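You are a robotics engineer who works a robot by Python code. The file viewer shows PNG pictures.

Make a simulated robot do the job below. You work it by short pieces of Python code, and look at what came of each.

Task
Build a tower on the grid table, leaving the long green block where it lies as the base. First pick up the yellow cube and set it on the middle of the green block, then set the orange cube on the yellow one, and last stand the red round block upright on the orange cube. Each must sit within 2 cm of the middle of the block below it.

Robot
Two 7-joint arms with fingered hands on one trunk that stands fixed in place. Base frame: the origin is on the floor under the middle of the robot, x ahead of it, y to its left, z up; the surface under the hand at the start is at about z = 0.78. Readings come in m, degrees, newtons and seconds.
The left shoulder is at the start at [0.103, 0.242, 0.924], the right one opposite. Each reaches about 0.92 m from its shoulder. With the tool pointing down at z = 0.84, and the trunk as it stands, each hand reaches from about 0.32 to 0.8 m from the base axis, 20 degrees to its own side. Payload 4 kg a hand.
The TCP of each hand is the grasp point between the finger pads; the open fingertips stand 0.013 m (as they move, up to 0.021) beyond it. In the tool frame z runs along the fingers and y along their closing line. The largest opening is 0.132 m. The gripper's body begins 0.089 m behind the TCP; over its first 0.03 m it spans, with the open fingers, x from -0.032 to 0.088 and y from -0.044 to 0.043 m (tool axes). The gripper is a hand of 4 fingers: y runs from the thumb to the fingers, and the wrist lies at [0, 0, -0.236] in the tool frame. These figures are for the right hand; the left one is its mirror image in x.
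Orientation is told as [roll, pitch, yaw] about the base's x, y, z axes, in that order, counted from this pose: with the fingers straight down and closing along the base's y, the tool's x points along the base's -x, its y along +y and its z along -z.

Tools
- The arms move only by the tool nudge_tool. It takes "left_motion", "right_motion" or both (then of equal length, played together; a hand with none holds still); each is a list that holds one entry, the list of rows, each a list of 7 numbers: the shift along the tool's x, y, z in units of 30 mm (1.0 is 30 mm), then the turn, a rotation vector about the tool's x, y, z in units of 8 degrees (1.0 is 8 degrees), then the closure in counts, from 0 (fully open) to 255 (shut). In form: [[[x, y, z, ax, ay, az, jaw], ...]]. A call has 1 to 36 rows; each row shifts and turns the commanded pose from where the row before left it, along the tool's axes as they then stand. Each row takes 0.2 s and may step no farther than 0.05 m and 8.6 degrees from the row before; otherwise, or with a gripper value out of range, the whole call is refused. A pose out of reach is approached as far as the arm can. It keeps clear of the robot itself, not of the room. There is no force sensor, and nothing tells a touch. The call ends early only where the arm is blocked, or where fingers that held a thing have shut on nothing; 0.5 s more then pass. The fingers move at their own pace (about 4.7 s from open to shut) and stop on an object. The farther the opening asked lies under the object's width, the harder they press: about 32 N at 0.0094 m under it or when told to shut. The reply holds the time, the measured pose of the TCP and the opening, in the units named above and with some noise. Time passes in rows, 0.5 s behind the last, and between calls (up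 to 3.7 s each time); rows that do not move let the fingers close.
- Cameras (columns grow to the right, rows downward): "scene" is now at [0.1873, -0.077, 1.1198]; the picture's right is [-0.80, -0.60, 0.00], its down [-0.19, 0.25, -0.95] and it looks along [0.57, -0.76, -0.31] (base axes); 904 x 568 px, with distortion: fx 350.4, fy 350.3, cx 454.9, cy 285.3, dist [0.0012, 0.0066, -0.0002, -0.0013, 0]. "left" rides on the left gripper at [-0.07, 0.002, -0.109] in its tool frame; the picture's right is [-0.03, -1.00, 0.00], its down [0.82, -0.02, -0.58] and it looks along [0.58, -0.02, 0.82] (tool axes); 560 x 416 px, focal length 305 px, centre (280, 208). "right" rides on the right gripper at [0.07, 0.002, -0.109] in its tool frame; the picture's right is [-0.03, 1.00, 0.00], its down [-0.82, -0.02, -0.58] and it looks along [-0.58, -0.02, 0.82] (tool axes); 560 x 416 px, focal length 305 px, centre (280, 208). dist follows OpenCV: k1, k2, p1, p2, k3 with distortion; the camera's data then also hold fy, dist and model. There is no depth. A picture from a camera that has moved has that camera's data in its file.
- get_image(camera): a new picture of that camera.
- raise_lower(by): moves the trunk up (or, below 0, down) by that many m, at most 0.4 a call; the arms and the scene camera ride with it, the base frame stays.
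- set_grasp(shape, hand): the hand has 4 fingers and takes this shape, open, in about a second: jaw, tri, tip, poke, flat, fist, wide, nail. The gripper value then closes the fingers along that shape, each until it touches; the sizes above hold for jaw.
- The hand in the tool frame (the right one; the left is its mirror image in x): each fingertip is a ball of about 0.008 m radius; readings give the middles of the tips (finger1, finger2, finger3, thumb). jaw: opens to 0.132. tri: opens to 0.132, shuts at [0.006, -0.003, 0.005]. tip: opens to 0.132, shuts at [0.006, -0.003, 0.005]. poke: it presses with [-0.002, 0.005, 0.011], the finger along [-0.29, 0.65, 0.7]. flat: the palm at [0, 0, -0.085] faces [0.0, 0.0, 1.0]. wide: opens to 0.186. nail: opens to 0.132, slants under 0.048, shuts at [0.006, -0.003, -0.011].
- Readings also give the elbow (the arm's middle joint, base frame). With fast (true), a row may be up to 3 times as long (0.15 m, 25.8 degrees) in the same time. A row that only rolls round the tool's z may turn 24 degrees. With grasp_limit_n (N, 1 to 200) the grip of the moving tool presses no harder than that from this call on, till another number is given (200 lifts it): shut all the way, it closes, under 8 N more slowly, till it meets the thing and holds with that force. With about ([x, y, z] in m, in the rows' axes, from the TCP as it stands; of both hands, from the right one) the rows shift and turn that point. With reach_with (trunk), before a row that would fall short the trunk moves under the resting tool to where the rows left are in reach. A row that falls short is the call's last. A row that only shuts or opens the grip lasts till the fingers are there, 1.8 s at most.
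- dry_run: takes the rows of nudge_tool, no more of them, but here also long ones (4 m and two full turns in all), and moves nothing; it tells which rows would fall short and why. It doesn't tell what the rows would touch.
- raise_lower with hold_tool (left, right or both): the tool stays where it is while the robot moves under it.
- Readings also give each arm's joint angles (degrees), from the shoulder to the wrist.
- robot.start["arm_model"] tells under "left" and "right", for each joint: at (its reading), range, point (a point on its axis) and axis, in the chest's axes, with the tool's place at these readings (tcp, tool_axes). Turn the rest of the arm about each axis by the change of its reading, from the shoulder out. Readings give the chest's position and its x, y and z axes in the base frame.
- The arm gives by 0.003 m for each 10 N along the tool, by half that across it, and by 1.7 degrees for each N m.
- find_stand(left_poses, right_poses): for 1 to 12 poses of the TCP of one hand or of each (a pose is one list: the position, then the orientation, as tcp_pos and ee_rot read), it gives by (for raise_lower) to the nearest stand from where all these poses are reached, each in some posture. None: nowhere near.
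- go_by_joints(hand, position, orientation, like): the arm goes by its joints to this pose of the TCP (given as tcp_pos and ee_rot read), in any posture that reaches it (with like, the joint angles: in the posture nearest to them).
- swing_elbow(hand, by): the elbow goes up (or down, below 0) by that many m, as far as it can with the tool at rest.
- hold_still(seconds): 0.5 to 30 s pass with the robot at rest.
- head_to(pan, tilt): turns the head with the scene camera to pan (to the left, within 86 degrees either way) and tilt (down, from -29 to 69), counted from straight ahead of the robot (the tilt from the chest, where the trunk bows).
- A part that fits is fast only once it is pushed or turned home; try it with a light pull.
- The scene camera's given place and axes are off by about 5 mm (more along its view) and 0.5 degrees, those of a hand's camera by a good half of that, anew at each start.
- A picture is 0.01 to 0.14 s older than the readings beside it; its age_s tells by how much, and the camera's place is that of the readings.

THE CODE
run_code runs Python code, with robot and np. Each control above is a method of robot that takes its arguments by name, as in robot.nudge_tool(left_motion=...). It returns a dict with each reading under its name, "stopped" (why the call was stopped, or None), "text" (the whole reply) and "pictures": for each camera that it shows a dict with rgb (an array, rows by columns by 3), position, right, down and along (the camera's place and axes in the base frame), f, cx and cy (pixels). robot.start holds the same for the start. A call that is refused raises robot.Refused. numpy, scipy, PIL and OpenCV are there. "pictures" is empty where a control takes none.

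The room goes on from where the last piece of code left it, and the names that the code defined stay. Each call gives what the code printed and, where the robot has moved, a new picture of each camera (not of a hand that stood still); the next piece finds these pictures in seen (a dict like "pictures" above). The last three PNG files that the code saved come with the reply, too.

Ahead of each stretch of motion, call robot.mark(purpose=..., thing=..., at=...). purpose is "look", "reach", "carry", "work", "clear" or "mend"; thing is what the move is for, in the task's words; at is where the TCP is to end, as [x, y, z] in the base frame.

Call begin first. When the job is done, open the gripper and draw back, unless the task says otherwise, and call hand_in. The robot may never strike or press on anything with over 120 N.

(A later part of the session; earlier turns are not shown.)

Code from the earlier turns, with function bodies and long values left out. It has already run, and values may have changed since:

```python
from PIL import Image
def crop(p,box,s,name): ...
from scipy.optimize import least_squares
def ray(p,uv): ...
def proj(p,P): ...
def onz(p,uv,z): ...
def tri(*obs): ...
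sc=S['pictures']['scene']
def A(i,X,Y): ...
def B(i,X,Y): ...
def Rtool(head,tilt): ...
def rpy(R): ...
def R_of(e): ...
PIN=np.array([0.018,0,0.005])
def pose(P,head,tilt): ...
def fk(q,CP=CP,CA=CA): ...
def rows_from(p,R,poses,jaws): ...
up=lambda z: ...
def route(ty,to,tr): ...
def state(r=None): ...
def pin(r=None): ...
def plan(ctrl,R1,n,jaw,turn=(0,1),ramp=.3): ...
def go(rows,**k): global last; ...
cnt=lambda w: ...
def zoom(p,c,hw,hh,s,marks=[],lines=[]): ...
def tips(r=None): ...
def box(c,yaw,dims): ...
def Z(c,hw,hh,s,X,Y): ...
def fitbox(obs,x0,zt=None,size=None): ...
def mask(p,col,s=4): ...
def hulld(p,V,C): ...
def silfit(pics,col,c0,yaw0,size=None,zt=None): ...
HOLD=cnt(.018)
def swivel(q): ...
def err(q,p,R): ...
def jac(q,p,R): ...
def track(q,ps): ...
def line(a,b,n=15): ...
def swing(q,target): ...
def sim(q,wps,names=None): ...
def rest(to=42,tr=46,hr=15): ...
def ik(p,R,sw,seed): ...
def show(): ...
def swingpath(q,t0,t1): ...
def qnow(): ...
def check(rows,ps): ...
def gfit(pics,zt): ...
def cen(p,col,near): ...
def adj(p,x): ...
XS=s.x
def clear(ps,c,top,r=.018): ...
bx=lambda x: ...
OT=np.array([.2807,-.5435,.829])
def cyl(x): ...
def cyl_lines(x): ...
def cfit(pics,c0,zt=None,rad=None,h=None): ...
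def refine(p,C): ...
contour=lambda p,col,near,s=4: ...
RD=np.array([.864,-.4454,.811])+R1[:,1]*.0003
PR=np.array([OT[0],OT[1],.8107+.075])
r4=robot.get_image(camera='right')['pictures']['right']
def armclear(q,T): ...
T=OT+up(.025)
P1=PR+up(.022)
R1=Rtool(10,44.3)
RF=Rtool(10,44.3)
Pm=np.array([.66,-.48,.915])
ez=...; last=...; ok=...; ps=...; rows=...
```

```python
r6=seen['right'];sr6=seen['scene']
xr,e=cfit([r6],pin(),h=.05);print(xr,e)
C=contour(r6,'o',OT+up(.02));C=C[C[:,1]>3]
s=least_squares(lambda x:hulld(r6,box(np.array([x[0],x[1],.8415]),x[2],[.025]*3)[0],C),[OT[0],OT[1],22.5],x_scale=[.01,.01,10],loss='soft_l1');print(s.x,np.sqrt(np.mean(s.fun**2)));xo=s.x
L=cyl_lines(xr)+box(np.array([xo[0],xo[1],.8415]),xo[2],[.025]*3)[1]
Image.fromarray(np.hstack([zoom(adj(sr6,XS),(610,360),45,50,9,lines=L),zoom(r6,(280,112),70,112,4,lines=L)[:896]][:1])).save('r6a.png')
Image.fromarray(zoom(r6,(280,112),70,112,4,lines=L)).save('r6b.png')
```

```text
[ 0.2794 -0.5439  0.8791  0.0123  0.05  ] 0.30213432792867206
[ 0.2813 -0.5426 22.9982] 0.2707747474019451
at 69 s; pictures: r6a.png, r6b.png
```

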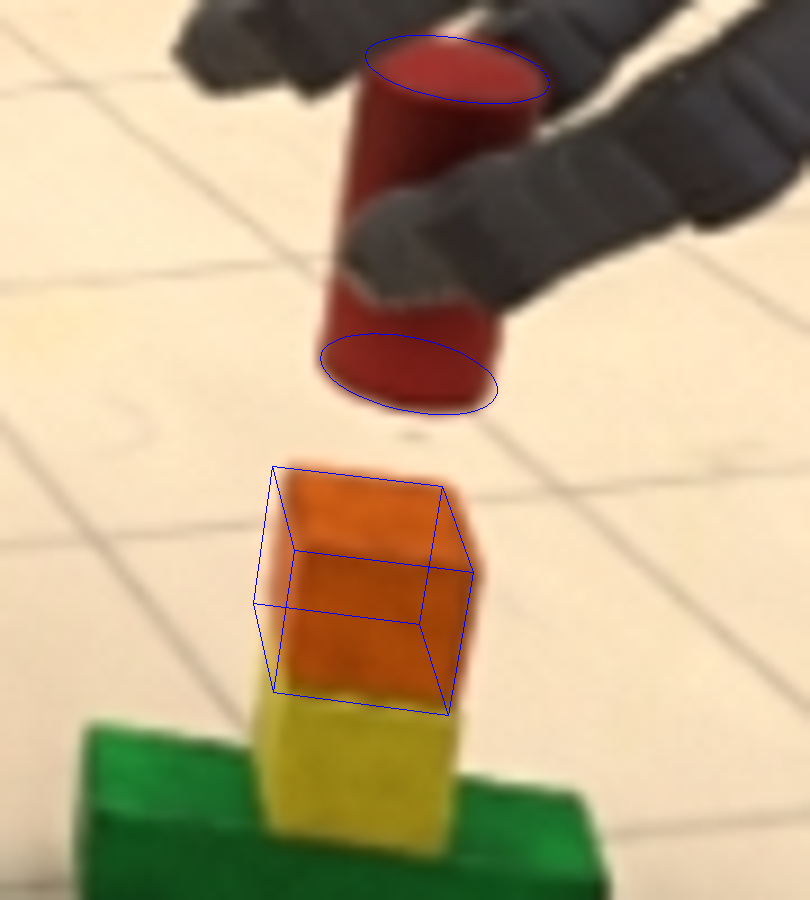

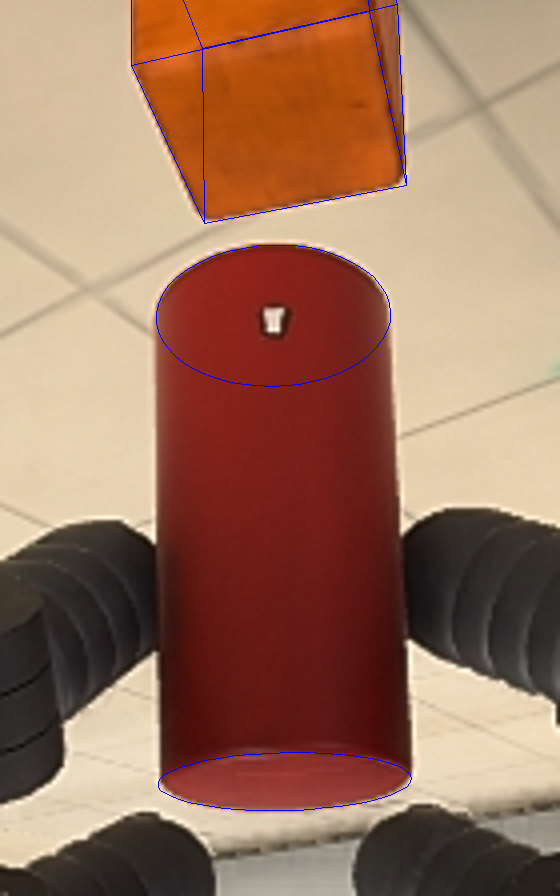

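```python
R1=state()[1];P1=pin()+[.0002,.001,-.0248]
robot.mark(purpose='carry',thing='red round block',at=[float(v) for v in P1-R1@PIN])
rows,ps=plan([P1+up(.012),P1],R1,7,HOLD,ramp=.48)
ok,ez=check(rows,ps)
if ok and ez>.9:
    go(rows)
    r7=robot.get_image(camera='right')['pictures']['right'];sr7=robot.get_image(camera='scene')['pictures']['scene']
    Image.fromarray(np.hstack([zoom(sr7,(610,368),40,50,8),zoom(r6,(280,112),60,100,4),zoom(r7,(280,112),60,100,4)])).save('r7.png')
```

```text
max step 0.005871117840203432 2.303317269829247e-15
elbow z [0.918, 0.916, 0.914, 0.912, 0.909, 0.908, 0.908] end q [116. 139. -63. 127. -60.  77.  72.] max dq 1.1 margin [ 54.   8.  84.  17. 104.  36.  98.]
every row is in reach
stopped None
t: 70.9
right_tcp_pos: [0.2887, -0.5425, 0.9013]
right_ee_rot: [0.4, -44.0, 9.8]
right_gripper_width: 0.0181
right_shape: tip
right_fingertips: [[0.0191, 0.0189, 0.005], [-0.0186, 0.0141, 0.0034], [-0.0174, -0.013, 0.0042], [0.0176, -0.0171, 0.0067]]
right_joint angles: [115.3, 139.2, -62.1, 126.3, -59.4, 76.7, 72.1]
right_elbow: [-0.1459, -0.4927, 0.9101]
right joints allow a turn about the tool's z of: [110.0, -260.0]
trunk travel left (down, up): [-0.156, 0.6]
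chest position: [0.0845, 0.0006, 0.9278]
chest axes: [[0.9454, 0.0, -0.3258], [0.0, 1.0, -0.0001], [0.3258, 0.0001, 0.9454]]
head pan, tilt: [-52.8, 18.1]
pinch [ 0.2794 -0.5441  0.8852]
at 71 s; pictures: scene, right, r7.png
```

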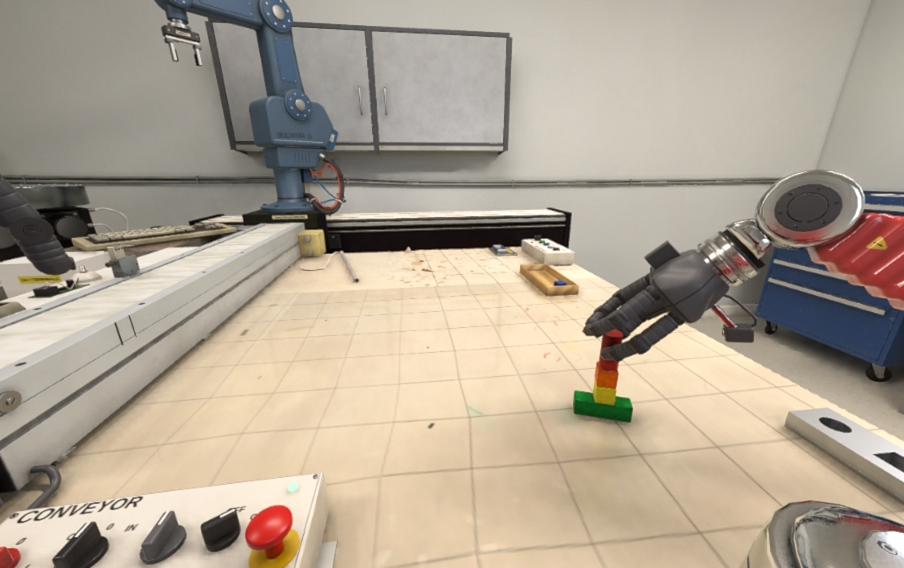

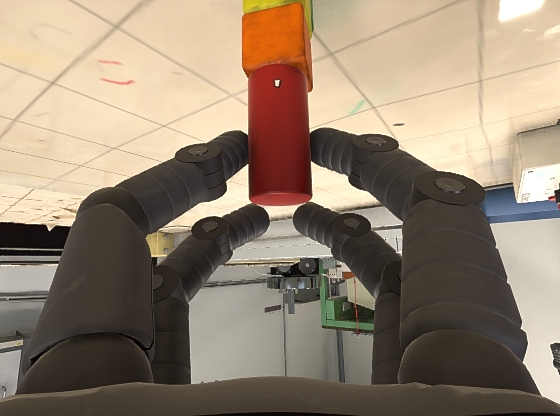

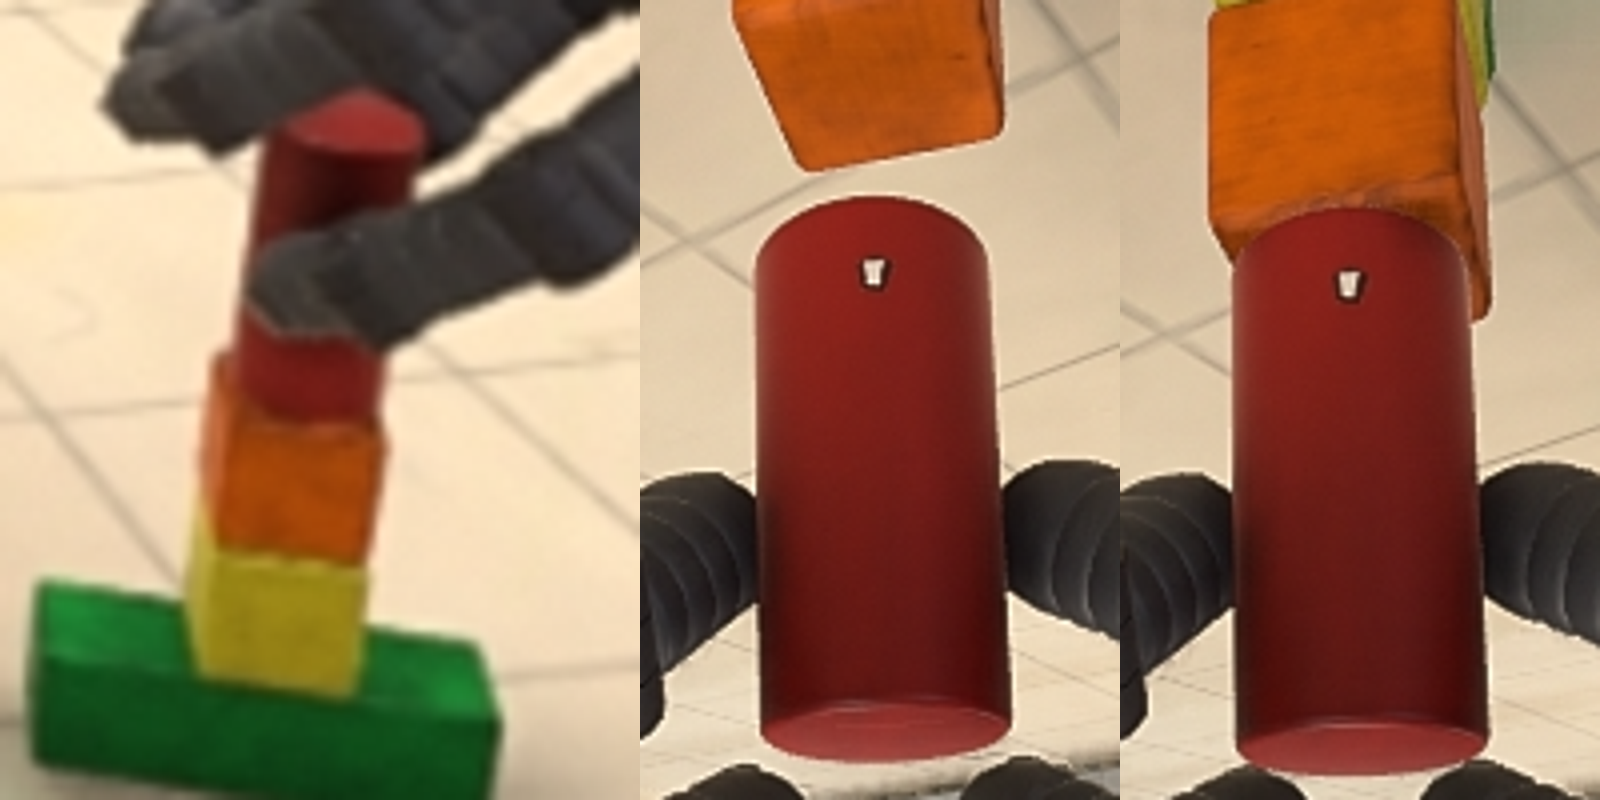

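```python
R1=state()[1];P1=pin()+up(.14)
robot.mark(purpose='clear',thing='red round block',at=[float(v) for v in P1-R1@PIN])
rows,ps=plan([P1],R1,13,0,ramp=.45)
ok,ez=check(rows,ps)
if ok and ez>.9:
    go([[0,0,0,0,0,0,cnt(.046)]]+rows)
    sf=robot.get_image(camera='scene')['pictures']['scene']
    Image.fromarray(np.hstack([zoom(sf,(607,375),45,55,8),zoom(sc,(607,375),45,55,8)])).save('fin.png')
```

```text
max step 0.01719381007305687 2.303317269829247e-15
elbow z [0.91, 0.912, 0.916, 0.922, 0.929, 0.937, 0.945, 0.954, 0.962, 0.969, 0.974, 0.977, 0.978] end q [101. 129. -34. 111. -51.  90.  80.] max dq 3.5 margin [ 55.   8.  85.  18. 105.  25.  92.]
every row is in reach
stopped None
t: 75.2
right_tcp_pos: [0.2886, -0.5418, 1.0409]
right_ee_rot: [0.5, -43.9, 9.8]
right_gripper_width: 0.1314
right_shape: tip
right_fingertips: [[0.0178, 0.0747, 0.0059], [-0.0181, 0.0746, 0.0048], [-0.0181, -0.0743, 0.0055], [0.0183, -0.0741, 0.005]]
right_joint angles: [100.9, 128.9, -33.9, 110.7, -51.2, 89.9, 79.9]
right_elbow: [-0.1014, -0.5302, 0.9796]
right joints allow a turn about the tool's z of: [110.0, -260.0]
trunk travel left (down, up): [-0.156, 0.6]
chest position: [0.0849, 0.0001, 0.9296]
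chest axes: [[0.9459, 0.0, -0.3246], [0.0, 1.0, 0.0], [0.3246, 0.0, 0.9459]]
head pan, tilt: [-52.8, 18.1]
pinch [ 0.2792 -0.5434  1.0248]
at 75 s; pictures: scene, right, fin.png
```

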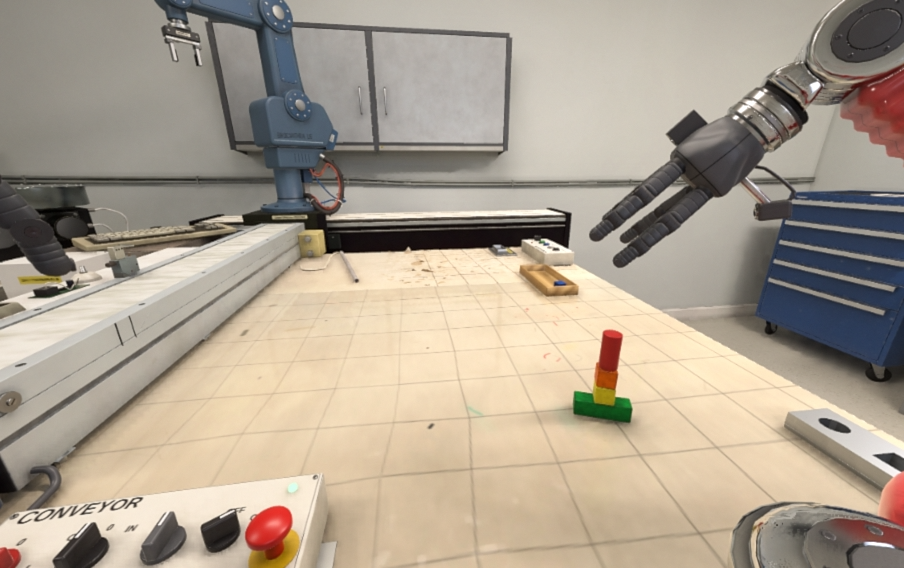

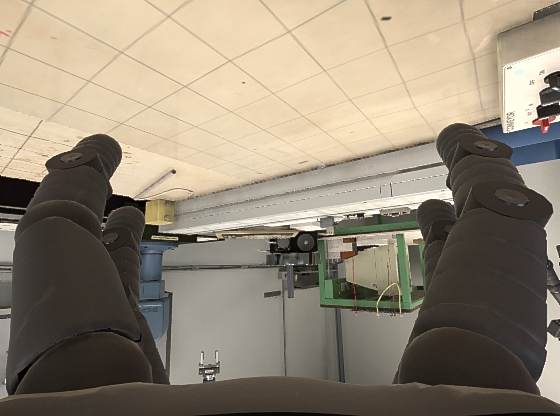

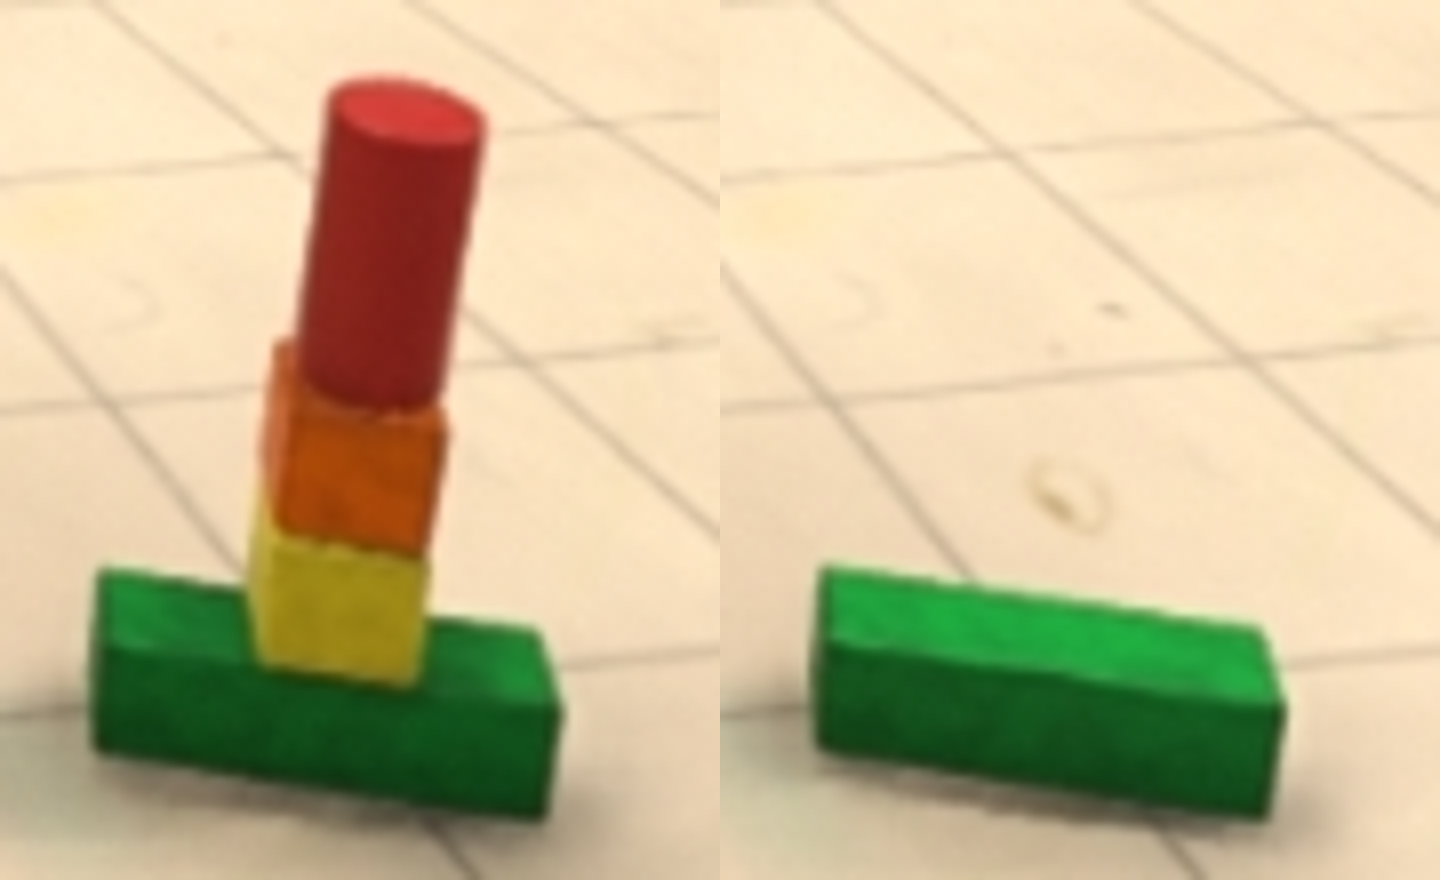

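Request:
hand_in()

```text
Handed in.
```

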